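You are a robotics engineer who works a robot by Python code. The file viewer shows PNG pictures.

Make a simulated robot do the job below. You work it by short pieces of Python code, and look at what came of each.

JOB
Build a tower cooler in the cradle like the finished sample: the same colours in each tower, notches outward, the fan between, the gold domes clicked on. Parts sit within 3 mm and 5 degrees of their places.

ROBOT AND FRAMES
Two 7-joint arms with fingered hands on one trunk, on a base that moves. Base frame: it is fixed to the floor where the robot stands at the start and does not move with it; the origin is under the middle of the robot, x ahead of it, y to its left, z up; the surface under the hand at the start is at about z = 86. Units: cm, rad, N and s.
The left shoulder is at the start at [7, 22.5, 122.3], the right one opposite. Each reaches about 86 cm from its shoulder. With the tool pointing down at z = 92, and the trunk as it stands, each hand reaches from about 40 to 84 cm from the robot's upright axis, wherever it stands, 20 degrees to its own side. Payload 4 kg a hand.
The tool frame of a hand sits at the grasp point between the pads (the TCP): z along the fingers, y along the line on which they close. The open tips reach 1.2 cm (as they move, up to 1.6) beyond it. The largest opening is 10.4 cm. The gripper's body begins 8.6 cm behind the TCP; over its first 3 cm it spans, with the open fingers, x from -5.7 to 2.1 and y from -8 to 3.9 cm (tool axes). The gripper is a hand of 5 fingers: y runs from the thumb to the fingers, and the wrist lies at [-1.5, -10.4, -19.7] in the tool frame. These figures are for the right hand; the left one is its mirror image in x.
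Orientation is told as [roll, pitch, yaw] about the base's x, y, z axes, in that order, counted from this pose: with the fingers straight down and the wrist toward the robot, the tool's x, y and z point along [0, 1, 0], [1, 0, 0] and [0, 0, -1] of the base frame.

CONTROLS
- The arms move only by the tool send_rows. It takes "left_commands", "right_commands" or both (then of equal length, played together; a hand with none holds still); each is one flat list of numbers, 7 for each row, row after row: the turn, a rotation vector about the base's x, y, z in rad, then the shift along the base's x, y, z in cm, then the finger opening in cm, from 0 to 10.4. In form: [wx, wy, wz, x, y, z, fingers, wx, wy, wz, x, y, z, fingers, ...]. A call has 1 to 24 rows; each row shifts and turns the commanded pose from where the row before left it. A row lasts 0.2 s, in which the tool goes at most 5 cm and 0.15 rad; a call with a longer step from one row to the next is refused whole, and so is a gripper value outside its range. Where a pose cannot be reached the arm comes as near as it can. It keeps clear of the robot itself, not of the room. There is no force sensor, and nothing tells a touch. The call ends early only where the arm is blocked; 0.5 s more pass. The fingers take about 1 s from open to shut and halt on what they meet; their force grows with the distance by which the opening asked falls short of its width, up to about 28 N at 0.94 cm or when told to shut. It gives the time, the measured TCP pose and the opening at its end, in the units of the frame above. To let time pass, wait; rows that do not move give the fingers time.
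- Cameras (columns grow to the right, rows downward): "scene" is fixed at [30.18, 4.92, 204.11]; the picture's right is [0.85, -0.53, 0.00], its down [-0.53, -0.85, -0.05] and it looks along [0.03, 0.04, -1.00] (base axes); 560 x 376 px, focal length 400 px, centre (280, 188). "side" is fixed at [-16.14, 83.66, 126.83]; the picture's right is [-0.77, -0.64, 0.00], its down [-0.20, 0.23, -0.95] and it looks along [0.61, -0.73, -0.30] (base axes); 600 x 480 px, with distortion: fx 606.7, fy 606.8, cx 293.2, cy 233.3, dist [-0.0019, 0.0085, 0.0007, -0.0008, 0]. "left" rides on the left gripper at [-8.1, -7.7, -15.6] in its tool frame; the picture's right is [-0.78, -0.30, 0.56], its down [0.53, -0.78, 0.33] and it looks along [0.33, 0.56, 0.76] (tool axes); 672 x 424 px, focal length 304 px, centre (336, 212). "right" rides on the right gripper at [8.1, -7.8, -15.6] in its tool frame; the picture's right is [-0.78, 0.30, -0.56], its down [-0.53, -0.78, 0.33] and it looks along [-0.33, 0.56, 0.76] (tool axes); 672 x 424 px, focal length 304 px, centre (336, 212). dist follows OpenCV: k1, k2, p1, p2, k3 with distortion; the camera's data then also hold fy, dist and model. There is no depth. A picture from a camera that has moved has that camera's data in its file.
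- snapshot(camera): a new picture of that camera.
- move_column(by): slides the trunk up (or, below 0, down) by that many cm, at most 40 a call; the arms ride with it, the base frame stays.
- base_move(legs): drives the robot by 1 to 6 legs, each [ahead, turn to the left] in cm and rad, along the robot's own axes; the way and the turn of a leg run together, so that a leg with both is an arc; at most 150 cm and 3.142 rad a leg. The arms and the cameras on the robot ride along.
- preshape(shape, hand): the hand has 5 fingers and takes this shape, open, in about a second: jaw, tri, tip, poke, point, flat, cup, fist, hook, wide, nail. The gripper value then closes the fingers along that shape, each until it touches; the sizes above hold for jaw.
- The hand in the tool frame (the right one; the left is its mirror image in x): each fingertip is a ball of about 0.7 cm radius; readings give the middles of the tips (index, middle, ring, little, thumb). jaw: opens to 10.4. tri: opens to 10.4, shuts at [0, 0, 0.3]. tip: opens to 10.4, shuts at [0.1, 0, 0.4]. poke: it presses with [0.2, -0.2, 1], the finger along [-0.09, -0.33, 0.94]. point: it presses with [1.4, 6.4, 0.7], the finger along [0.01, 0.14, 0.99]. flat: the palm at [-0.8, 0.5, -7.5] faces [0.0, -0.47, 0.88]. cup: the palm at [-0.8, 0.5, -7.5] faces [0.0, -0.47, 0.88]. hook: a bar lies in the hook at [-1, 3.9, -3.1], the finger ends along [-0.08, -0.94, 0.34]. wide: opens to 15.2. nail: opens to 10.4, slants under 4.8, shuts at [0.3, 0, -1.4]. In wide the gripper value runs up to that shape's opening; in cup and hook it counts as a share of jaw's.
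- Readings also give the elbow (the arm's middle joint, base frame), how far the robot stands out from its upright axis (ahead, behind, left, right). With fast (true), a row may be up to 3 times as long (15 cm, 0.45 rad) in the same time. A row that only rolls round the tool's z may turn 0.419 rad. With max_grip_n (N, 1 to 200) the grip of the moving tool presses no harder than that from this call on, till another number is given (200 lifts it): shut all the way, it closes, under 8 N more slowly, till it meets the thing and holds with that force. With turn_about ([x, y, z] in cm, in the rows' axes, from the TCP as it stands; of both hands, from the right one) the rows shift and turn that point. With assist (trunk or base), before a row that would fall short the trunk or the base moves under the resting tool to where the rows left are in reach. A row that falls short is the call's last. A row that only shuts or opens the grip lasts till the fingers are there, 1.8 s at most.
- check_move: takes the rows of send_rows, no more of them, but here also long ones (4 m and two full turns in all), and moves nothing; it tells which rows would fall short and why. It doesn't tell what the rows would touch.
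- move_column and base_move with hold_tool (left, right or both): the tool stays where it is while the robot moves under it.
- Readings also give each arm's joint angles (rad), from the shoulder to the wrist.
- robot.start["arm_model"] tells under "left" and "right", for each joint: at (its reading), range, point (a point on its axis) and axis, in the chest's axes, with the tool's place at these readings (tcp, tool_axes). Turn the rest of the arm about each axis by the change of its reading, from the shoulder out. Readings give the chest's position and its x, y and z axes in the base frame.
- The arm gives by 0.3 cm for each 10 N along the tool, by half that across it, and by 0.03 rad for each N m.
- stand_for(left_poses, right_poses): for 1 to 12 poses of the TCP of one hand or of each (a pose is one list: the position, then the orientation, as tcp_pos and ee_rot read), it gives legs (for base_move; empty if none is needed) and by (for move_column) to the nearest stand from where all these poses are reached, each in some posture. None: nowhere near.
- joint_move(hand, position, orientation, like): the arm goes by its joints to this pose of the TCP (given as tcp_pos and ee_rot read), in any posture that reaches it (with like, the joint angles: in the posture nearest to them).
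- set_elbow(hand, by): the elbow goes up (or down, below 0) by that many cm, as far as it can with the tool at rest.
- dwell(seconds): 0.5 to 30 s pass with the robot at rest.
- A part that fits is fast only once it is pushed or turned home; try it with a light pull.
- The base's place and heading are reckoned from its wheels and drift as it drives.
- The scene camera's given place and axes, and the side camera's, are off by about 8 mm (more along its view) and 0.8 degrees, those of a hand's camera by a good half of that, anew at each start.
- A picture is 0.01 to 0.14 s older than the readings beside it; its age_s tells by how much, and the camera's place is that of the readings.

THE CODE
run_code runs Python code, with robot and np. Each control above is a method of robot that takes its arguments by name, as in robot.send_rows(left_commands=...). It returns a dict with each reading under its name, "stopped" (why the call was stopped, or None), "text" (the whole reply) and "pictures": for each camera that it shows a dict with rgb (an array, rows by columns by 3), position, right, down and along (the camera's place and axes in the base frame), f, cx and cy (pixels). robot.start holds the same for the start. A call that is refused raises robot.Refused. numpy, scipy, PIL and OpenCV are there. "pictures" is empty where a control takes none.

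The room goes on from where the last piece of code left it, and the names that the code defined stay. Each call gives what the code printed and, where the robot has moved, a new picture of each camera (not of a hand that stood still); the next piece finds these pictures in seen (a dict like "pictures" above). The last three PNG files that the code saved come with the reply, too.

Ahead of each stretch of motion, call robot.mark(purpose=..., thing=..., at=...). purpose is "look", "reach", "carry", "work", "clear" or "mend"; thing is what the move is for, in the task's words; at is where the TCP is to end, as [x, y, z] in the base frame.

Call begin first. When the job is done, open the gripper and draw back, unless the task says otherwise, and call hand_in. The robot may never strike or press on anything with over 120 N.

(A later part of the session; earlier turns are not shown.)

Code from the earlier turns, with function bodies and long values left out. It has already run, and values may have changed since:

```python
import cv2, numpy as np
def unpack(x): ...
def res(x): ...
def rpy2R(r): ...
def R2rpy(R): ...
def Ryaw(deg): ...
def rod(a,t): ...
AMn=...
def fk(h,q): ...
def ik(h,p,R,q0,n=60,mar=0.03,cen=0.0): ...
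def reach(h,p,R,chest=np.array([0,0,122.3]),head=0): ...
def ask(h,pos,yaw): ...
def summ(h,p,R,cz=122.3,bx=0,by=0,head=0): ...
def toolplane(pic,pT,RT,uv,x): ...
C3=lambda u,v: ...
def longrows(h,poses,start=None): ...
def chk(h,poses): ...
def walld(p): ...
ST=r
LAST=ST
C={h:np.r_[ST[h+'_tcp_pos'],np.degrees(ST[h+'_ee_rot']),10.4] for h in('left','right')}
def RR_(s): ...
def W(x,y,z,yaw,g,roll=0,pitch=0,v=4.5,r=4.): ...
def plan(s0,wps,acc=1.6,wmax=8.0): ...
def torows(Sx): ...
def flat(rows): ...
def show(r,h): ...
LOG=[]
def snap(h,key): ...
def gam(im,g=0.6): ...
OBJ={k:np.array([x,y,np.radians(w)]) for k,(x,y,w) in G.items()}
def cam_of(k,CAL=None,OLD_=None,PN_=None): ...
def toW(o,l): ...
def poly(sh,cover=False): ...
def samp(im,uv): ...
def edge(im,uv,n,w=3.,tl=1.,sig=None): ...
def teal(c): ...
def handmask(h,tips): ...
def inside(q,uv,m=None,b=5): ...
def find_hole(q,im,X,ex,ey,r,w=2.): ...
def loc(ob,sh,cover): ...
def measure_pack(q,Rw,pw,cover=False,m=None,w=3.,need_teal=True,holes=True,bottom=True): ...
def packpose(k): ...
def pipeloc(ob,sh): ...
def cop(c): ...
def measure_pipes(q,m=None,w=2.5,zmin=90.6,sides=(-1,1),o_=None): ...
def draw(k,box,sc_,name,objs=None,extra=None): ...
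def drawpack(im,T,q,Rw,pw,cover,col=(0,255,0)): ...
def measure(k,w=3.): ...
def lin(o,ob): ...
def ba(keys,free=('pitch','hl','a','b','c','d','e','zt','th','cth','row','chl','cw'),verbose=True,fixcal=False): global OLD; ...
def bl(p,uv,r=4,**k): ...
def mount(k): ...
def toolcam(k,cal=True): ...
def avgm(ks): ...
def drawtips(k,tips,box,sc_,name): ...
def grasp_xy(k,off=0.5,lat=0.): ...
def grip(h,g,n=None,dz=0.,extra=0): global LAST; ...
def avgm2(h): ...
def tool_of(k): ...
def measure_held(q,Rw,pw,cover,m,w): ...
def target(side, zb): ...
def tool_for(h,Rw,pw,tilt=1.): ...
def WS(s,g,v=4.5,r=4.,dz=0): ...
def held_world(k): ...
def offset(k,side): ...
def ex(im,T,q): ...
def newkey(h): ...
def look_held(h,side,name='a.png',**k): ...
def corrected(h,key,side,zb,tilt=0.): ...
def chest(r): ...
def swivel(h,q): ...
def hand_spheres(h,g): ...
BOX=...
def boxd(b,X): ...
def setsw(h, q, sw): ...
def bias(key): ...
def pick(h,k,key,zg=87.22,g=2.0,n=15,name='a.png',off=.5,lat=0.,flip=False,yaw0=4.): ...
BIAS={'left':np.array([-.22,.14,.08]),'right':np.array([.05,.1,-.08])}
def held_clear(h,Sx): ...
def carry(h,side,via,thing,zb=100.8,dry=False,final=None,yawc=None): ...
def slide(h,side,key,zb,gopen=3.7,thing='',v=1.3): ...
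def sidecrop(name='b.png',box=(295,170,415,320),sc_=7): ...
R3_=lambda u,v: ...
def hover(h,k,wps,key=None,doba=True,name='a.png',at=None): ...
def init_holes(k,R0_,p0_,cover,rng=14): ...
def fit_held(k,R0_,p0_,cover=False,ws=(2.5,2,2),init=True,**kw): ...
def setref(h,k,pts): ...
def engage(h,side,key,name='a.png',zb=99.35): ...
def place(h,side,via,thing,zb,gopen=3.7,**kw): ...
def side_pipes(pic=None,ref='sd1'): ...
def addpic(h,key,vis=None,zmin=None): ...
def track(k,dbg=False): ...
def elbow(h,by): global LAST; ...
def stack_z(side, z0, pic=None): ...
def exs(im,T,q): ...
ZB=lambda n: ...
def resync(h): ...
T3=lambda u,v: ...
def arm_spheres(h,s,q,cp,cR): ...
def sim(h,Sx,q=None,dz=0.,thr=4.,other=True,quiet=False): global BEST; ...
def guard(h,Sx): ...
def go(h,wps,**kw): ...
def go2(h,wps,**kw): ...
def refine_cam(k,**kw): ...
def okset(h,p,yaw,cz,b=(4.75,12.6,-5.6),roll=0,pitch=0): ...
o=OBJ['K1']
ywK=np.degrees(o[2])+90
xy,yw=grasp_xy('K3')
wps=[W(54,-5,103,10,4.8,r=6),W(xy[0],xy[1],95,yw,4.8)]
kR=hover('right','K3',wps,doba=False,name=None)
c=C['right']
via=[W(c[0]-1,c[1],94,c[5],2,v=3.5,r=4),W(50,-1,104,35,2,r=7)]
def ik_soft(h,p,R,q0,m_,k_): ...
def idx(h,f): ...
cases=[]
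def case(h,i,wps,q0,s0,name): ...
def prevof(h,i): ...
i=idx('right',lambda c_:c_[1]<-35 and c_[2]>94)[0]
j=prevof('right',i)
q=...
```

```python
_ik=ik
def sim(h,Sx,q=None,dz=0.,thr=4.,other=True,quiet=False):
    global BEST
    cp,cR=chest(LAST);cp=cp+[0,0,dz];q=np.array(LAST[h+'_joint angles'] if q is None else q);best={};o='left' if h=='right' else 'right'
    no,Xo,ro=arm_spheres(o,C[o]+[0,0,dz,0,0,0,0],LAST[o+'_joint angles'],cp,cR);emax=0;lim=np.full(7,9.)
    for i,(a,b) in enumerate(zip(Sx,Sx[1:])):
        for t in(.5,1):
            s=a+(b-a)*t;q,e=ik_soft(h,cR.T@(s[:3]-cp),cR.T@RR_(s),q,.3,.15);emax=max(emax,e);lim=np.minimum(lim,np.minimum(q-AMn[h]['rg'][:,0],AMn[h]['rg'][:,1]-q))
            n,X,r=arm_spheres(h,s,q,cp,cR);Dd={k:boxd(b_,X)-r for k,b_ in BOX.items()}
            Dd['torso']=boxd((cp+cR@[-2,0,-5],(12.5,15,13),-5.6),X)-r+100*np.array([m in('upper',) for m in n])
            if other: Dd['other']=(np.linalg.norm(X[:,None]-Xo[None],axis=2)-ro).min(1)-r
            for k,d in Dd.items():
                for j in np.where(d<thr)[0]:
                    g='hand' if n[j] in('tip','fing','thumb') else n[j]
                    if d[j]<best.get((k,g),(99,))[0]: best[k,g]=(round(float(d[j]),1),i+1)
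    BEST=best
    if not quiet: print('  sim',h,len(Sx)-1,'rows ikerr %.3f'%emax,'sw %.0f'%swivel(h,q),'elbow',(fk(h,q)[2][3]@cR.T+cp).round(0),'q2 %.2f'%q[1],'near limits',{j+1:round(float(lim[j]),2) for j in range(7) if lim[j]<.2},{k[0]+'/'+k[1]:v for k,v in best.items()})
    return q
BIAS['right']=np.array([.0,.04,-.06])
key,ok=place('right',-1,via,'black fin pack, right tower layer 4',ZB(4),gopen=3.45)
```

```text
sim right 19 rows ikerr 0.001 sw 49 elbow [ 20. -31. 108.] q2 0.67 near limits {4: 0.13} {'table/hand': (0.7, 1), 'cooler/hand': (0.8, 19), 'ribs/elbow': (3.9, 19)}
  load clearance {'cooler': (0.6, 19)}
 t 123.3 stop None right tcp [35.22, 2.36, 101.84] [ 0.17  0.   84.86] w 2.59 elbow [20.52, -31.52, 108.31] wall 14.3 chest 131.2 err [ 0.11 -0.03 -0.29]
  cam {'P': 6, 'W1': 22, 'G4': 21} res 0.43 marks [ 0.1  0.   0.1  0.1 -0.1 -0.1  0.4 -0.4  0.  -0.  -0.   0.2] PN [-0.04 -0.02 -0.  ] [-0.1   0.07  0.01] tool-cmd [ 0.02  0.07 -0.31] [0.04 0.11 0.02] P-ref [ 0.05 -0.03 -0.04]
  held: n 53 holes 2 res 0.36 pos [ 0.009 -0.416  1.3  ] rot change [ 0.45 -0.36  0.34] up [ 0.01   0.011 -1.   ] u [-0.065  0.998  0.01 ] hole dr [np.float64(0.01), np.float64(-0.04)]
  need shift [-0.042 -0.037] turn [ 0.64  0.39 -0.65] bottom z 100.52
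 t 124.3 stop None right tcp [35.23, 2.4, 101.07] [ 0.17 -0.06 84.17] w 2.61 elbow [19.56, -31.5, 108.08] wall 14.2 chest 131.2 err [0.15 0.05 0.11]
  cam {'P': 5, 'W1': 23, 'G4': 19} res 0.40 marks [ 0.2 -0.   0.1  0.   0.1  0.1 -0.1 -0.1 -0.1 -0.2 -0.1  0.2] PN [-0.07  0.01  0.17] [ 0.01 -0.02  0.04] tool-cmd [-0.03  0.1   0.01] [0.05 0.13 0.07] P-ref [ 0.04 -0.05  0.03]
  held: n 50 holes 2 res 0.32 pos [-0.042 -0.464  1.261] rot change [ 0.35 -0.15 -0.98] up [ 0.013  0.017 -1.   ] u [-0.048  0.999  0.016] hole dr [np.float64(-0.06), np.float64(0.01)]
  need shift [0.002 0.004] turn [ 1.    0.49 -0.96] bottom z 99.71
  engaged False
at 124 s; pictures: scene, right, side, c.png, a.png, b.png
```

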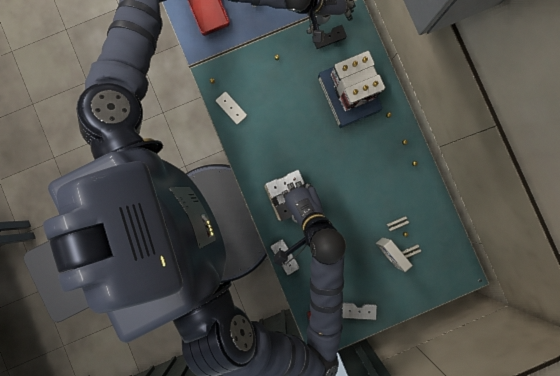

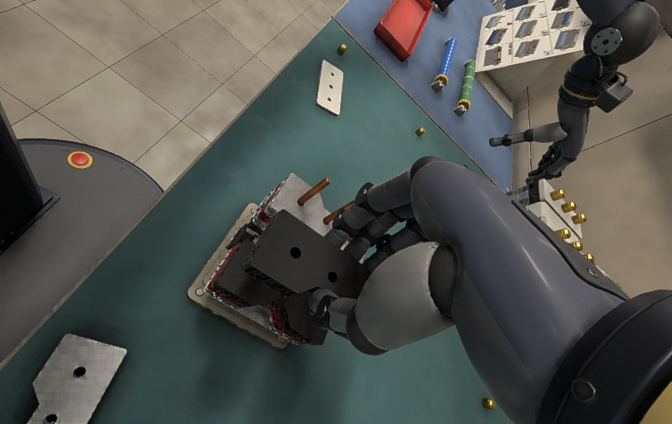

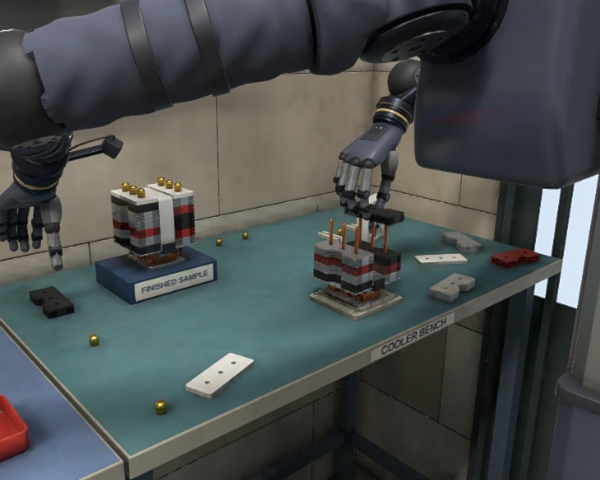

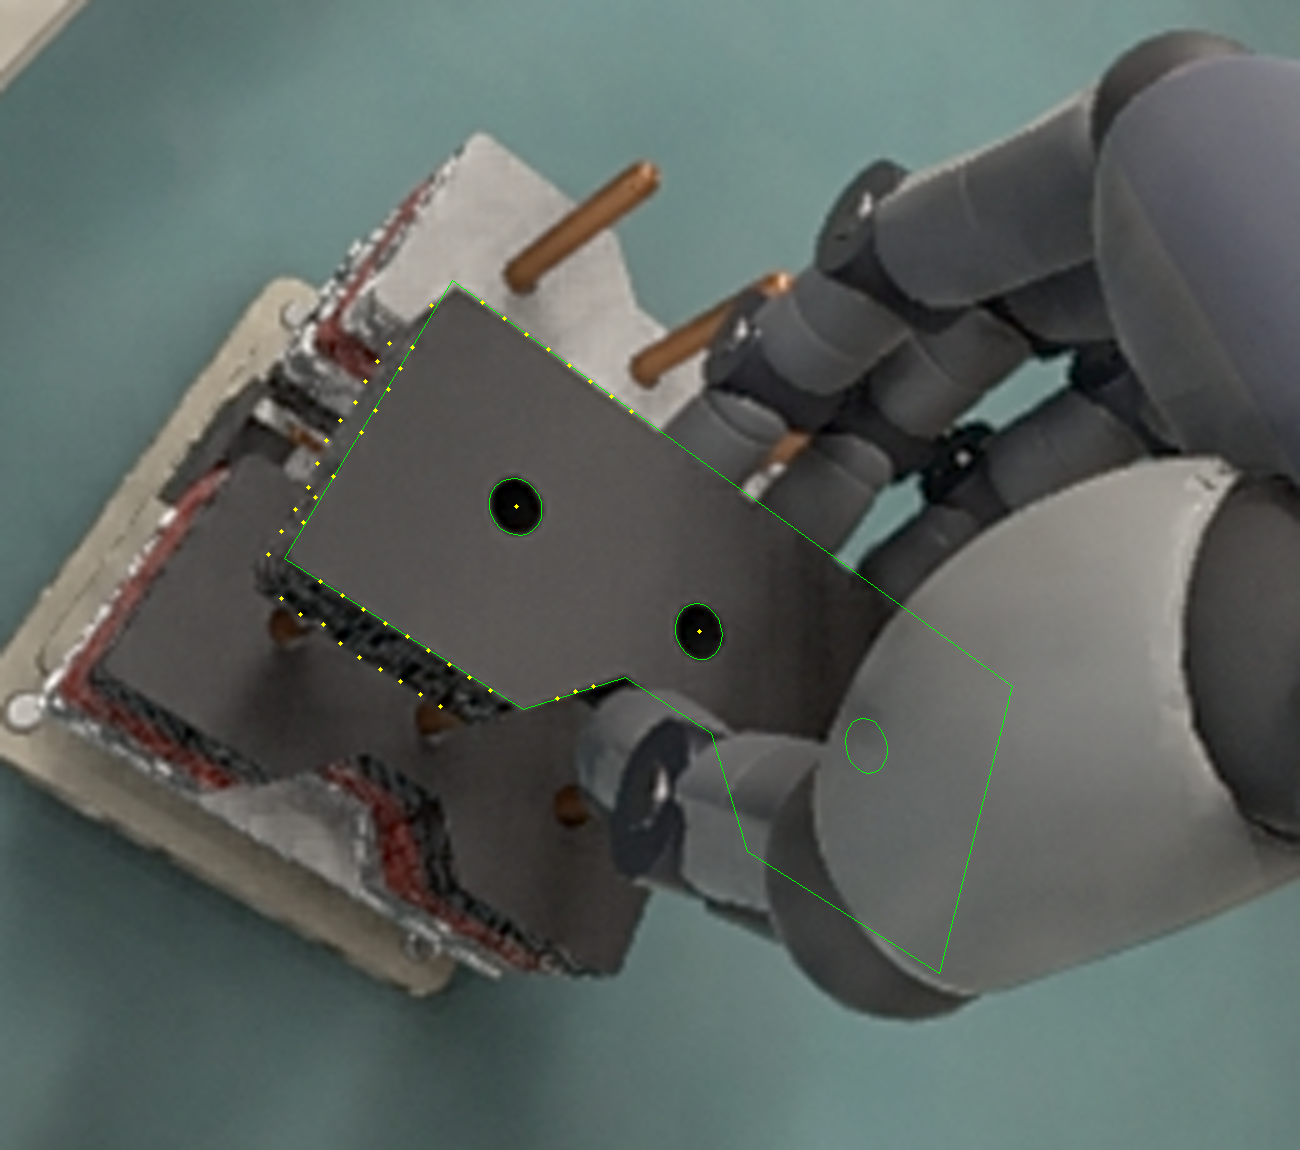

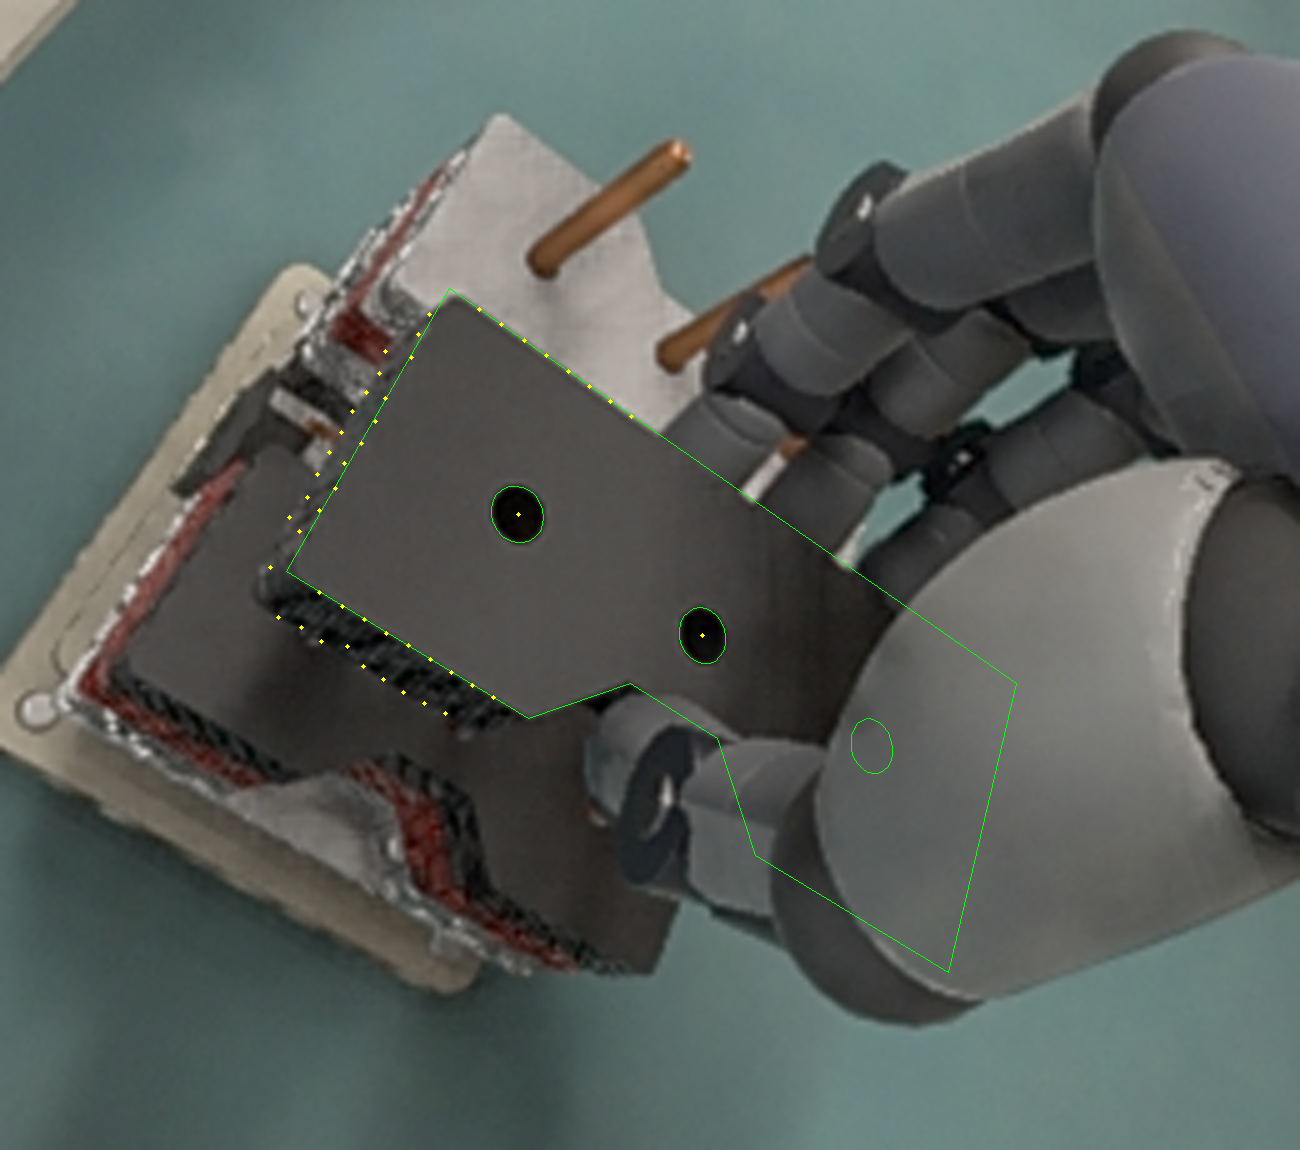

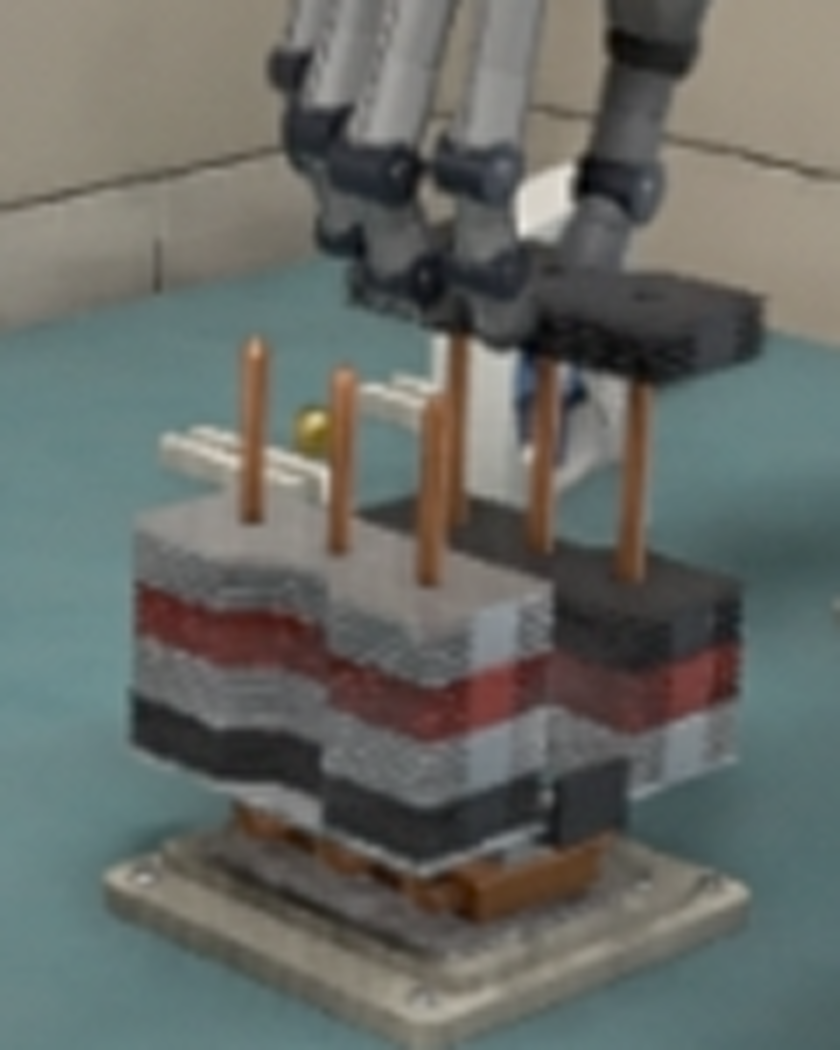

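```python
s=corrected('right',key,-1,99.2)
go('right',[WS(s,2.0,v=.4)],acc=.6)
key,(d,e)=look_held('right',-1,ws=(3,2),sz=.2,st=3,init=False);z=held_world(key)[1][2]
if z<99.5 and np.degrees(np.linalg.norm(e[:2]))<4: slide('right',-1,key,ZB(4),gopen=3.45,thing='black fin pack, right tower layer 4')
sidecrop()
```

```text
t 125.0 stop None right tcp [35.11, 2.51, 100.36] [-0.11  0.11 83.19] w 2.52 elbow [19.13, -31.83, 108.08] wall 13.8 chest 131.2 err [ 0.02  0.15 -0.09]
  cam {'P': 5, 'W1': 22, 'G4': 17} res 0.37 marks [ 0.1  0.1  0.  -0.1 -0.   0.   0.1 -0.1 -0.1  0.1] PN [-0.05 -0.01  0.05] [-0.02  0.06  0.03] tool-cmd [ 0.01  0.1  -0.12] [-0.18 -0.15  0.15] P-ref [ 0.03 -0.02  0.  ]
  held: n 48 holes 2 res 0.27 pos [-0.046 -0.442  1.332] rot change [-1.15 -0.33 -0.2 ] up [ 0.019 -0.003 -1.   ] u [-0.044  0.999 -0.004] hole dr [np.float64(0.05), np.float64(0.03)]
  need shift [-0.066  0.004] turn [ 0.13  1.22 -0.3 ] bottom z 99.00
 t 126.4 stop None right tcp [35.11, 2.36, 95.7] [-0.06  0.11 83.42] w 2.52 elbow [17.15, -31.42, 107.21] wall 13.9 chest 131.2 err [ 0.02  0.   -0.17]
 t 127.4 stop None right tcp [35.12, 2.36, 95.7] [-0.06  0.   83.31] w 3.42 elbow [17.15, -31.42, 107.21] wall 13.9 chest 131.2 err [ 0.03  0.   -0.17]
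  tips [[0.63, 2.38, 0.43], [-1.11, 2.33, 0.33], [-2.8, 2.55, 0.15], [-4.17, 2.37, -1.18], [-0.01, -2.48, 0.29]]
at 127 s; pictures: scene, right, side, a.png, b.png
```

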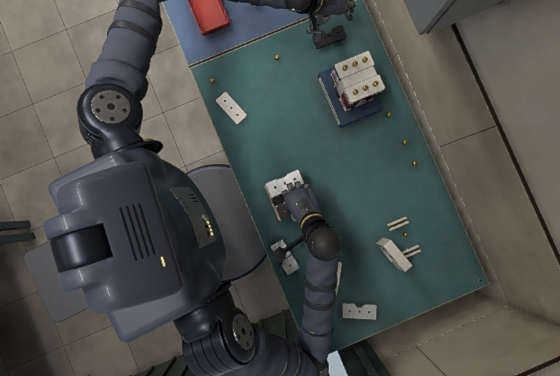

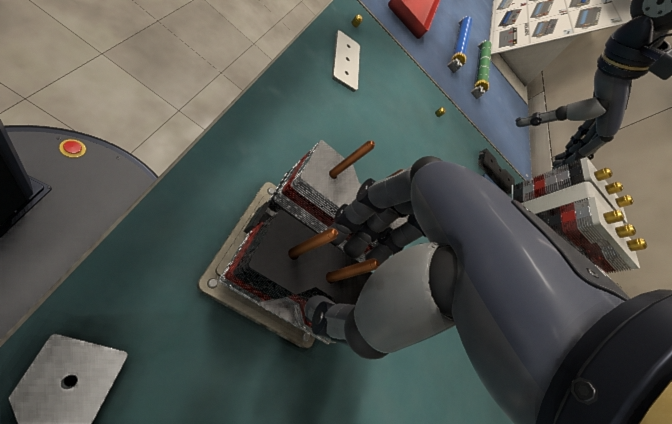

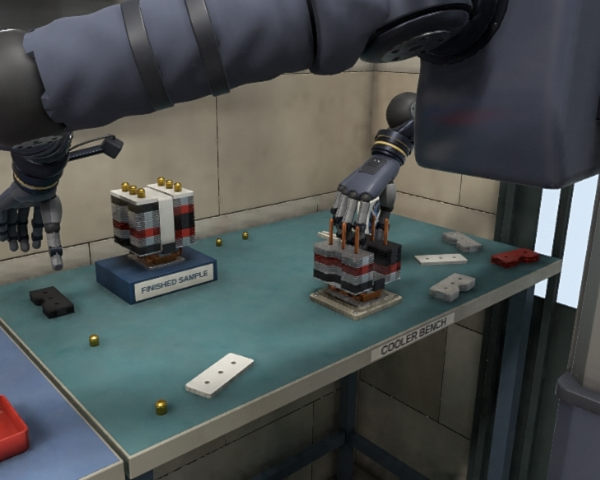

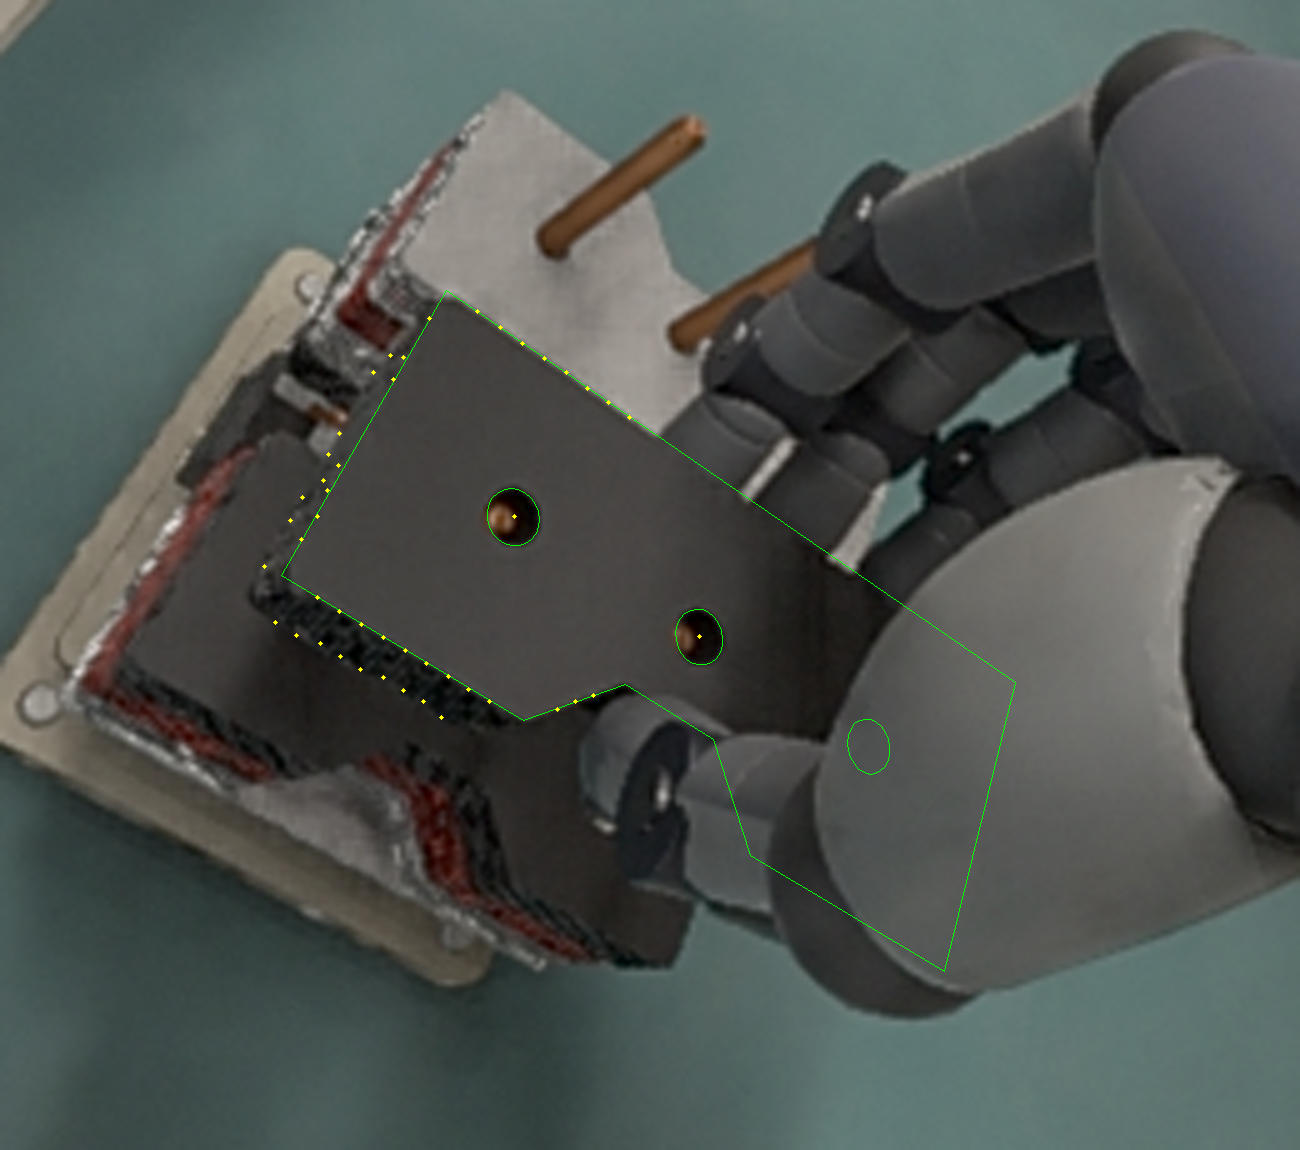

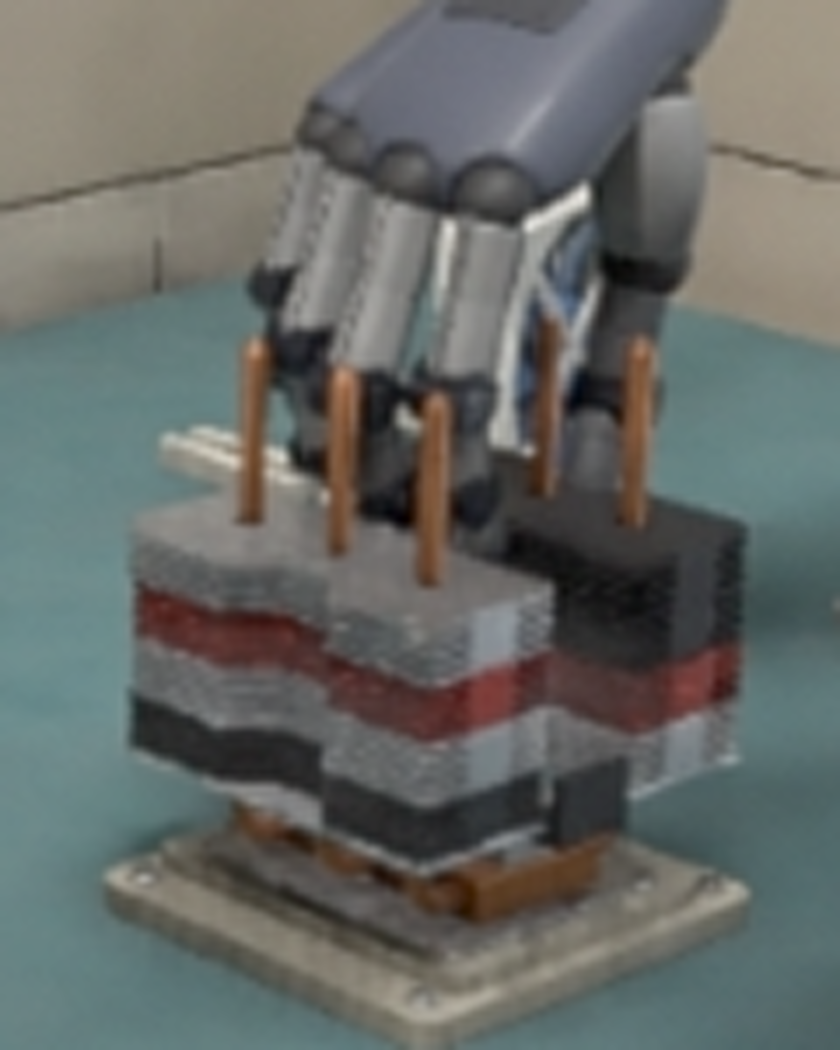

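```python
c=C['right'].copy();c[2]+=9;o=OBJ['G5'];yw5=np.degrees(o[2])+90;print(yw5)
P_=OBJ['P'];tl=target(1,0)[1];tr_=target(-1,0)[1]
def chain(q,s0,legs,dz=9):
    for nm,wps in legs:
        print(nm,end='');q=sim('right',plan(s0,wps),q=q,dz=dz,thr=5);s0=wps[-1][0]
    return q
legs=[('toG5',[W(41,-10,104.5,25,8,r=8),W(o[0],o[1],95,yw5,10.4)]),('down',[W(o[0],o[1],87.2,yw5,10.4)]),
('toL',[W(o[0],o[1]+1,93,yw5,9,r=4),W(37,-10,104,-15,9,r=6),W(tl[0],tl[1],104,-9.6,9,r=2),W(tl[0],tl[1],97,-9.6,9)]),
('toR3',[W(tl[0],tl[1],103.5,-9.6,10,r=2),W(32,-14,102,-15,5,r=8),W(22.8,-31.3,94,-21,4.8),W(22.8,-31.3,87.2,-21,4.8)]),
('toR',[W(24,-30,93,-21,2,r=4),W(36,-12,103,25,2,r=8),W(35.1,2.4,104,84,2,r=2),W(35.1,2.4,97,84,2)]),
('toG4',[W(35.1,2.4,103.5,84,3.5,r=2),W(33,-8,101,30,4.8,r=5),W(25.7,-9,93,-1,4.8),W(25.7,-9,87.2,-1,4.8)]),
('toR',[W(26.5,-9,92,-1,2,r=3),W(34,-7,103,35,2,r=5),W(35.1,2.4,104,84,2,r=2),W(35.1,2.4,98.5,84,2)])]
for sw in(None,30):
    q=np.array(LAST['right_joint angles']);q=q if sw is None else setsw('right',q,sw);print(sw,fk('right',q)[2][3][2]+140.2);chain(q,c,legs)
```

```text
-35.79515866618483
None 116.14019472543718
toG5  sim right 19 rows ikerr 0.001 sw 64 elbow [ -5. -30. 118.] q2 0.67 near limits {4: 0.15} {'cooler/hand': (3.4, 4), 'ribs/elbow': (-2.9, 12), 'rwall/elbow': (0.5, 13), 'ribs/fore': (0.8, 13), 'ribs/upper': (4.1, 12), 'rwall/fore': (4.1, 13)}
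down  sim right 5 rows ikerr 0.000 sw 61 elbow [ -4. -27. 115.] q2 0.58 near limits {} {'rwall/elbow': (4.7, 1), 'ribs/fore': (3.4, 1), 'ribs/elbow': (1.3, 1), 'table/hand': (0.1, 5)}
toL  sim right 17 rows ikerr 0.000 sw -5 elbow [  5. -12. 108.] q2 0.12 near limits {4: 0.02} {'table/hand': (0.5, 1), 'ribs/elbow': (2.7, 3), 'ribs/fore': (4.8, 3), 'torso/fore': (1.8, 13), 'cooler/hand': (0.5, 17), 'plates/hand': (-0.1, 17), 'cooler/palm': (2.8, 17)}
toR3  sim right 17 rows ikerr 0.066 sw 160 elbow [  6. -43. 134.] q2 1.44 near limits {4: 0.0} {'cooler/hand': (0.8, 1), 'cooler/palm': (3.2, 1), 'plates/hand': (0.4, 1), 'torso/fore': (1.1, 5), 'ribs/elbow': (-10.2, 13), 'rwall/elbow': (-6.8, 14), 'ribs/fore': (-6.9, 15), 'ribs/upper': (-1.3, 15), 'rwall/fore': (-3.5, 14), 'rwall/upper': (2.0, 13), 'table/hand': (0.1, 17)}
toR  sim right 20 rows ikerr 0.000 sw 75 elbow [ 21. -35. 122.] q2 0.85 near limits {4: 0.08} {'table/hand': (0.5, 1), 'rwall/fore': (-3.3, 3), 'rwall/elbow': (-6.8, 3), 'rwall/upper': (2.1, 5), 'ribs/fore': (-6.7, 2), 'ribs/elbow': (-10.1, 5), 'ribs/upper': (-1.3, 5), 'cooler/hand': (-3.0, 20), 'plates/hand': (-0.1, 20), 'cooler/palm': (2.8, 20)}
toG4  sim right 17 rows ikerr 0.000 sw 68 elbow [  3. -36. 120.] q2 0.95 near limits {4: 0.05} {'cooler/hand': (-3.2, 1), 'cooler/palm': (3.3, 1), 'plates/hand': (0.3, 1), 'rwall/elbow': (-3.8, 11), 'ribs/fore': (-2.3, 10), 'ribs/elbow': (-7.2, 10), 'ribs/upper': (0.9, 10), 'rwall/fore': (1.1, 10), 'rwall/upper': (4.3, 11), 'table/hand': (0.1, 17)}
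toR  sim right 17 rows ikerr 0.000 sw 74 elbow [ 21. -36. 122.] q2 0.86 near limits {4: 0.03} {'table/hand': (0.5, 1), 'rwall/fore': (1.3, 7), 'rwall/elbow': (-3.7, 7), 'ribs/fore': (-2.1, 7), 'ribs/elbow': (-7.0, 7), 'ribs/upper': (1.0, 7), 'rwall/upper': (4.4, 7), 'cooler/hand': (-2.8, 17), 'plates/hand': (1.4, 17), 'cooler/palm': (4.3, 17)}
30 110.4552858446052
toG5  sim right 19 rows ikerr 0.001 sw 29 elbow [ -2. -17. 110.] q2 0.20 near limits {4: 0.16} {'cooler/hand': (3.4, 4)}
down  sim right 5 rows ikerr 0.001 sw 28 elbow [ -2. -15. 110.] q2 0.15 near limits {} {'table/hand': (0.1, 5)}
toL  sim right 17 rows ikerr 0.001 sw -27 elbow [ -1.  -5. 110.] q2 -0.11 near limits {4: 0.02} {'table/hand': (0.5, 1), 'torso/fore': (-0.9, 13), 'cooler/hand': (0.5, 17), 'torso/elbow': (4.8, 13), 'plates/hand': (-0.1, 17), 'cooler/palm': (2.8, 17)}
toR3  sim right 17 rows ikerr 0.066 sw 160 elbow [  6. -43. 134.] q2 1.44 near limits {4: 0.0} {'cooler/hand': (0.8, 1), 'cooler/palm': (3.2, 1), 'plates/hand': (0.4, 1), 'torso/fore': (-0.3, 5), 'rwall/elbow': (-6.8, 14), 'ribs/fore': (-6.9, 15), 'ribs/elbow': (-10.2, 13), 'rwall/fore': (-3.5, 14), 'ribs/upper': (-1.3, 15), 'rwall/upper': (2.0, 13), 'table/hand': (0.1, 17)}
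toR  sim right 20 rows ikerr 0.000 sw 75 elbow [ 21. -35. 122.] q2 0.85 near limits {4: 0.08} {'table/hand': (0.5, 1), 'rwall/fore': (-3.3, 3), 'rwall/elbow': (-6.8, 3), 'rwall/upper': (2.1, 5), 'ribs/fore': (-6.7, 2), 'ribs/elbow': (-10.1, 5), 'ribs/upper': (-1.3, 5), 'cooler/hand': (-3.0, 20), 'plates/hand': (-0.1, 20), 'cooler/palm': (2.8, 20)}
toG4  sim right 17 rows ikerr 0.000 sw 68 elbow [  3. -36. 120.] q2 0.95 near limits {4: 0.05} {'cooler/hand': (-3.2, 1), 'cooler/palm': (3.3, 1), 'plates/hand': (0.3, 1), 'rwall/elbow': (-3.8, 11), 'ribs/fore': (-2.3, 10), 'ribs/elbow': (-7.2, 10), 'ribs/upper': (0.9, 10), 'rwall/fore': (1.1, 10), 'rwall/upper': (4.3, 11), 'table/hand': (0.1, 17)}
toR  sim right 17 rows ikerr 0.000 sw 74 elbow [ 21. -36. 122.] q2 0.86 near limits {4: 0.03} {'table/hand': (0.5, 1), 'rwall/fore': (1.3, 7), 'rwall/elbow': (-3.7, 7), 'ribs/fore': (-2.1, 7), 'ribs/elbow': (-7.0, 7), 'ribs/upper': (1.0, 7), 'rwall/upper': (4.4, 7), 'cooler/hand': (-2.8, 17), 'plates/hand': (1.4, 17), 'cooler/palm': (4.3, 17)}
at 127 s; pictures: none, as the robot has not moved
```

```python
def evalpath(h,s0,wps,q,dz,step=1):
    cp,cR=chest(LAST);cp=cp+[0,0,dz];Sx=plan(s0,wps);q=np.array(q);m=dict(wall=99,torso=99,j4=9,j6=9,j2=9,obs=99,err=0,jo=9);rg=AMn[h]['rg']
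    for s in Sx[1:]:
        q,e=ik_soft(h,cR.T@(s[:3]-cp),cR.T@RR_(s),q,.3,.3);n,X,r=arm_spheres(h,s,q,cp,cR);n=np.array(n);arm=np.isin(n,['fore','elbow','wrist','cam']);m['err']=max(m['err'],e)
        m['wall']=min(m['wall'],(np.minimum(boxd(BOX['ribs'],X),boxd(BOX['rwall'],X))-r).min());m['torso']=min(m['torso'],(boxd((cp+cR@[-2,0,-5],(12.5,15,13),-5.6),X)-r)[n!='upper'].min())
        m['obs']=min(m['obs'],min((boxd(BOX[k],X)-r)[arm].min() for k in('table','cooler','plates','fan','sample') if k in BOX))
        m['j4']=min(m['j4'],rg[3,1]-q[3]);m['j6']=min(m['j6'],rg[5,1]-abs(q[5]));m['j2']=min(m['j2'],q[1]);m['jo']=min(m['jo'],min(min(q[j]-rg[j,0],rg[j,1]-q[j]) for j in(0,2,4,6)))
    return q,{k:round(float(v),2) for k,v in m.items()},len(Sx)-1
def chain(h,q,s0,legs,dz):
    for nm,wps in legs:
        q,m,n=evalpath(h,s0,wps,q,dz);s0=wps[-1][0];print('  ',nm,n,m,'sw %.0f'%swivel(h,q))
    return q
g5=toW(OBJ['G5'],[0,2.85,0])[0];yw5=np.degrees(OBJ['G5'][2])+180;print(g5,yw5)
for dz in(9,13):
  c=C['right'].copy();c[2]+=dz
  legs=[('toG5',[W(41,-15,104,70,5.6,r=8),W(g5[0],g5[1],94,yw5,5.6),W(g5[0],g5[1],87.2,yw5,5.6)]),
  ('toL',[W(g5[0],g5[1]+1,93,yw5,3,r=4),W(42,-12,104,65,3,r=8),W(38.9,8.3,104,81,3,r=2),W(38.9,8.3,97,81,3)]),
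  ('toR3',[W(38.9,8.3,103.5,81,4.5,r=2),W(41,-17,101,20,5,r=10),W(22.8,-31.3,92,-21,4.8),W(22.8,-31.3,87.2,-21,4.8)]),
  ('toR',[W(24,-31,91,-21,2,r=3),W(41,-17,101,20,2,r=10),W(35.1,2.4,104,84,2,r=2),W(35.1,2.4,97,84,2)]),
  ('toG4',[W(35.1,2.4,103.5,84,3.5,r=2),W(37,-10,99,30,4.8,r=5),W(26.5,-9,91,-1,4.8),W(25.7,-9,87.2,-1,4.8)]),
  ('toR',[W(26.5,-9.5,91,-1,2,r=3),W(37,-10,101,35,2,r=5),W(35.1,2.4,104,84,2,r=2),W(35.1,2.4,98.5,84,2)])]
  for sw in(35,25):
    q=setsw('right',LAST['right_joint angles'],sw);print(dz,sw,fk('right',q)[2][3][2]+131.2+dz);chain('right',q,c,legs,dz)
```

```text
[ 37.34  -35.461   0.   ] 54.20484133381517
9 35 111.66155136393729
   toG5 15 {'wall': -3.55, 'torso': 10.11, 'j4': 0.23, 'j6': 0.48, 'j2': 0.54, 'obs': 13.14, 'err': 0.0, 'jo': 0.89} sw 64
   toL 17 {'wall': -3.35, 'torso': 12.77, 'j4': 0.35, 'j6': 0.51, 'j2': 0.38, 'obs': 8.76, 'err': 0.0, 'jo': 0.89} sw 30
   toR3 20 {'wall': 2.47, 'torso': 10.33, 'j4': 0.24, 'j6': 0.52, 'j2': 0.27, 'obs': 9.64, 'err': 0.0, 'jo': 0.25} sw 72
   toR 20 {'wall': 1.42, 'torso': 10.02, 'j4': 0.22, 'j6': 0.57, 'j2': 0.27, 'obs': 10.18, 'err': 0.0, 'jo': 0.29} sw 41
   toG4 17 {'wall': 2.3, 'torso': 6.5, 'j4': 0.17, 'j6': 0.58, 'j2': 0.17, 'obs': 10.96, 'err': 0.0, 'jo': 0.31} sw 6
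   toR 16 {'wall': 0.54, 'torso': 6.67, 'j4': 0.14, 'j6': 0.63, 'j2': 0.18, 'obs': 11.54, 'err': 0.0, 'jo': 0.31} sw 44
9 25 109.40974990860875
   toG5 15 {'wall': -3.18, 'torso': 10.11, 'j4': 0.23, 'j6': 0.33, 'j2': 0.39, 'obs': 13.14, 'err': 0.0, 'jo': 0.95} sw 50
   toL 17 {'wall': -2.97, 'torso': 10.99, 'j4': 0.35, 'j6': 0.38, 'j2': 0.25, 'obs': 8.76, 'err': 0.0, 'jo': 0.95} sw 20
   toR3 20 {'wall': 5.27, 'torso': 6.12, 'j4': 0.24, 'j6': 0.4, 'j2': 0.1, 'obs': 9.64, 'err': 0.0, 'jo': 0.35} sw 59
   toR 20 {'wall': 5.38, 'torso': 6.14, 'j4': 0.22, 'j6': 0.42, 'j2': 0.1, 'obs': 10.18, 'err': 0.0, 'jo': 0.38} sw 30
   toG4 17 {'wall': 7.69, 'torso': 1.59, 'j4': 0.17, 'j6': 0.43, 'j2': -0.01, 'obs': 10.96, 'err': 0.0, 'jo': 0.29} sw -6
   toR 16 {'wall': 6.05, 'torso': 1.68, 'j4': 0.14, 'j6': 0.47, 'j2': -0.01, 'obs': 11.54, 'err': 0.0, 'jo': 0.29} sw 33
13 35 115.66155136393729
   toG5 15 {'wall': -3.38, 'torso': 10.12, 'j4': 0.24, 'j6': 0.48, 'j2': 0.54, 'obs': 13.14, 'err': 0.0, 'jo': 0.92} sw 64
   toL 17 {'wall': -3.15, 'torso': 12.77, 'j4': 0.43, 'j6': 0.59, 'j2': 0.36, 'obs': 8.76, 'err': 0.0, 'jo': 0.92} sw 29
   toR3 20 {'wall': 4.05, 'torso': 10.59, 'j4': 0.34, 'j6': 0.61, 'j2': 0.28, 'obs': 9.64, 'err': 0.0, 'jo': 0.3} sw 73
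   toR 20 {'wall': 2.11, 'torso': 10.55, 'j4': 0.31, 'j6': 0.66, 'j2': 0.28, 'obs': 10.18, 'err': 0.0, 'jo': 0.33} sw 40
   toG4 17 {'wall': 3.03, 'torso': 5.19, 'j4': 0.29, 'j6': 0.67, 'j2': 0.11, 'obs': 10.96, 'err': 0.0, 'jo': 0.35} sw 2
   toR 16 {'wall': 1.27, 'torso': 5.3, 'j4': 0.26, 'j6': 0.72, 'j2': 0.11, 'obs': 11.54, 'err': 0.0, 'jo': 0.35} sw 44
13 25 113.40974990860875
   toG5 15 {'wall': -3.07, 'torso': 10.12, 'j4': 0.24, 'j6': 0.34, 'j2': 0.39, 'obs': 13.14, 'err': 0.0, 'jo': 0.96} sw 51
   toL 17 {'wall': -2.85, 'torso': 10.99, 'j4': 0.43, 'j6': 0.47, 'j2': 0.24, 'obs': 8.76, 'err': 0.0, 'jo': 0.96} sw 18
   toR3 20 {'wall': 5.27, 'torso': 6.51, 'j4': 0.34, 'j6': 0.49, 'j2': 0.11, 'obs': 9.64, 'err': 0.0, 'jo': 0.39} sw 60
   toR 20 {'wall': 5.38, 'torso': 6.63, 'j4': 0.31, 'j6': 0.51, 'j2': 0.1, 'obs': 10.18, 'err': 0.0, 'jo': 0.42} sw 29
   toG4 17 {'wall': 8.43, 'torso': 1.01, 'j4': 0.29, 'j6': 0.52, 'j2': -0.06, 'obs': 10.96, 'err': 0.0, 'jo': 0.34} sw -9
   toR 16 {'wall': 6.85, 'torso': 1.08, 'j4': 0.26, 'j6': 0.56, 'j2': -0.05, 'obs': 11.54, 'err': 0.0, 'jo': 0.34} sw 32
at 127 s; pictures: none, as the robot has not moved
```

```python
import types
names=[k for k,v in globals().items() if isinstance(v,types.FunctionType)]
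print(C, BOX)
from PIL import Image
for c in ['scene','side','right']:
    r=robot.snapshot(camera=c)
    Image.fromarray(r['pictures'][c]['rgb']).save(f'now_{c}.png')
print(r['text'])
```

```text
crop (p, box, sc, name, interp=2)
least_squares (fun, x0, jac='2-point', bounds=(-inf, inf), method='trf', ftol=1e-08, xtol=1e-08, gtol=1e-08, x_scale=None, loss='linear', f_scale=1.0, diff_step=None, tr_solver=None, tr_options=None, jac_sparsity=None, max_nfev=None, verbose=0, args=(), kwargs=None, callback=None, workers=None)
camR (p)
proj (p, X)
ray (p, uv)
onz (p, uv, z)
tri (obs)
S4 (u, v)
C5 (u, v)
gray (p)
blob (p, uv, r=4, sign=-1, ch=None, it=3)
bl (p, uv, r=4, **k)
L4 (u, v)
L7 (u, v)
R6 (u, v)
D4 (u, v)
B11 (u, v)
A18 (u, v)
adj (p, d)
zk (n)
unpack (x)
res (x)
rpy2R (r)
R2rpy (R)
Ryaw (deg)
rod (a, t)
fk (h, q)
ik (h, p, R, q0, n=60, mar=0.03, cen=0.0)
reach (h, p, R, chest=array([  0. ,   0. , 122.3]), head=0)
ask (h, pos, yaw)
summ (h, p, R, cz=122.3, bx=0, by=0, head=0)
toolplane (pic, pT, RT, uv, x)
C3 (u, v)
longrows (h, poses, start=None)
chk (h, poses)
walld (p)
okset (h, p, yaw, cz, b=(4.75, 12.6, -5.6), roll=0, pitch=0)
RR_ (s)
W (x, y, z, yaw, g, roll=0, pitch=0, v=4.5, r=4.0)
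plan (s0, wps, acc=1.6, wmax=8.0)
torows (Sx)
flat (rows)
show (r, h)
go (h, wps, **kw)
snap (h, key)
gam (im, g=0.6)
map_coordinates (input, coordinates, output=None, order=3, mode='constant', cval=0.0, prefilter=True)
cam_of (k, CAL=None, OLD_=None, PN_=None)
toW (o, l)
poly (sh, cover=False)
samp (im, uv)
edge (im, uv, n, w=3.0, tl=1.0, sig=None)
teal (c)
handmask (h, tips)
inside (q, uv, m=None, b=5)
find_hole (q, im, X, ex, ey, r, w=2.0)
loc (ob, sh, cover)
measure_pack (q, Rw, pw, cover=False, m=None, w=3.0, need_teal=True, holes=True, bottom=True)
packpose (k)
pipeloc (ob, sh)
cop (c)
measure_pipes (q, m=None, w=2.5, zmin=90.6, sides=(-1, 1), o_=None)
draw (k, box, sc_, name, objs=None, extra=None)
drawpack (im, T, q, Rw, pw, cover, col=(0, 255, 0))
measure (k, w=3.0)
lin (o, ob)
ba (keys, free=('pitch', 'hl', 'a', 'b', 'c', 'd', 'e', 'zt', 'th', 'cth', 'row', 'chl', 'cw'), verbose=True, fixcal=False)
mount (k)
toolcam (k, cal=True)
avgm (ks)
drawtips (k, tips, box, sc_, name)
grasp_xy (k, off=0.5, lat=0.0)
addpic (h, key, vis=None, zmin=None)
grip (h, g, n=None, dz=0.0, extra=0)
avgm2 (h)
tool_of (k)
measure_held (q, Rw, pw, cover, m, w)
fit_held (k, R0_, p0_, cover=False, ws=(2.5, 2, 2), init=True, **kw)
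refine_cam (k, **kw)
target (side, zb)
tool_for (h, Rw, pw, tilt=1.0)
WS (s, g, v=4.5, r=4.0, dz=0)
held_world (k)
offset (k, side)
ex (im, T, q)
newkey (h)
look_held (h, side, name='a.png', **k)
corrected (h, key, side, zb, tilt=0.0)
chest (r)
swivel (h, q)
hand_spheres (h, g)
arm_spheres (h, s, q, cp, cR)
boxd (b, X)
sim (h, Sx, q=None, dz=0.0, thr=4.0, other=True, quiet=False)
setsw (h, q, sw)
bias (key)
pick (h, k, key, zg=87.22, g=2.0, n=15, name='a.png', off=0.5, lat=0.0, flip=False, yaw0=4.0)
held_clear (h, Sx)
carry (h, side, via, thing, zb=100.8, dry=False, final=None, yawc=None)
engage (h, side, key, name='a.png', zb=99.35)
slide (h, side, key, zb, gopen=3.7, thing='', v=1.3)
sidecrop (name='b.png', box=(295, 170, 415, 320), sc_=7)
R3_ (u, v)
hover (h, k, wps, key=None, doba=True, name='a.png', at=None)
init_holes (k, R0_, p0_, cover, rng=14)
_fit (k, R0_, p0_, cover=False, ws=(6, 4, 2.5, 2), sz=0.08, st=1.2, name='a.png', box=None, sc_=5)
setref (h, k, pts)
track (k, dbg=False)
place (h, side, via, thing, zb, gopen=3.7, **kw)
side_pipes (pic=None, ref='sd1')
elbow (h, by)
stack_z (side, z0, pic=None)
exs (im, T, q)
ZB (n)
resync (h)
T3 (u, v)
guard (h, Sx)
_go (h, wps, check=True, dry=False, **kw)
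_go2 (h, wps, tail=None, n=None, **kw)
_rc (k, ws=(4, 2), sp=0.12, sr=0.0015, moveP=None)
ik_soft (h, p, R, q0, m_, k_)
idx (h, f)
case (h, i, wps, q0, s0, name)
prevof (h, i)
_ik (h, p, R, q0, n=60, mar=0.03, cen=0.0)
chain (h, q, s0, legs, dz)
evalpath (h, s0, wps, q, dz, step=1)
{'left': array([ 70.576,  39.653,  95.   ,   0.   ,   0.   , -11.179,  10.4  ]), 'right': array([35.088,  2.358, 95.87 ,  0.   ,  0.   , 83.228,  3.45 ])} {'table': ((51.6, 3, 76), (28.5, 46, 10), -9.4), 'sample': ((66.9, 21.8, 97), (5.2, 5.6, 7), -10), 'ped': ((67.1, 21.3, 87.9), (6.5, 8.3, 2), -10), 'fan': ((np.float64(51.63361958748717), np.float64(-24.333933752975526), 90.5), (1.27, 4.65, 4.65), np.float64(7.032059765421309)), 'cooler': ((35.55, 5.5, 95), (3.2, 3.8, 5.2), -9.6), 'plates': ((35.55, 5.45, 91), (4.95, 5.55, 5), -9.6), 'rwall': ((41.7, -59.4, 120), (80, 10, 120), -8.7), 'bwall': ((90.2, -1.5, 120), (10, 90, 120), -9), 'cab': ((73, 45, 165), (14, 30, 25), -9), 'ribs': ((-22.3, -46.2, 120), (50, 10, 120), -8.7)}
taken
at 127 s; pictures: now_scene.png, now_side.png, now_right.png
```

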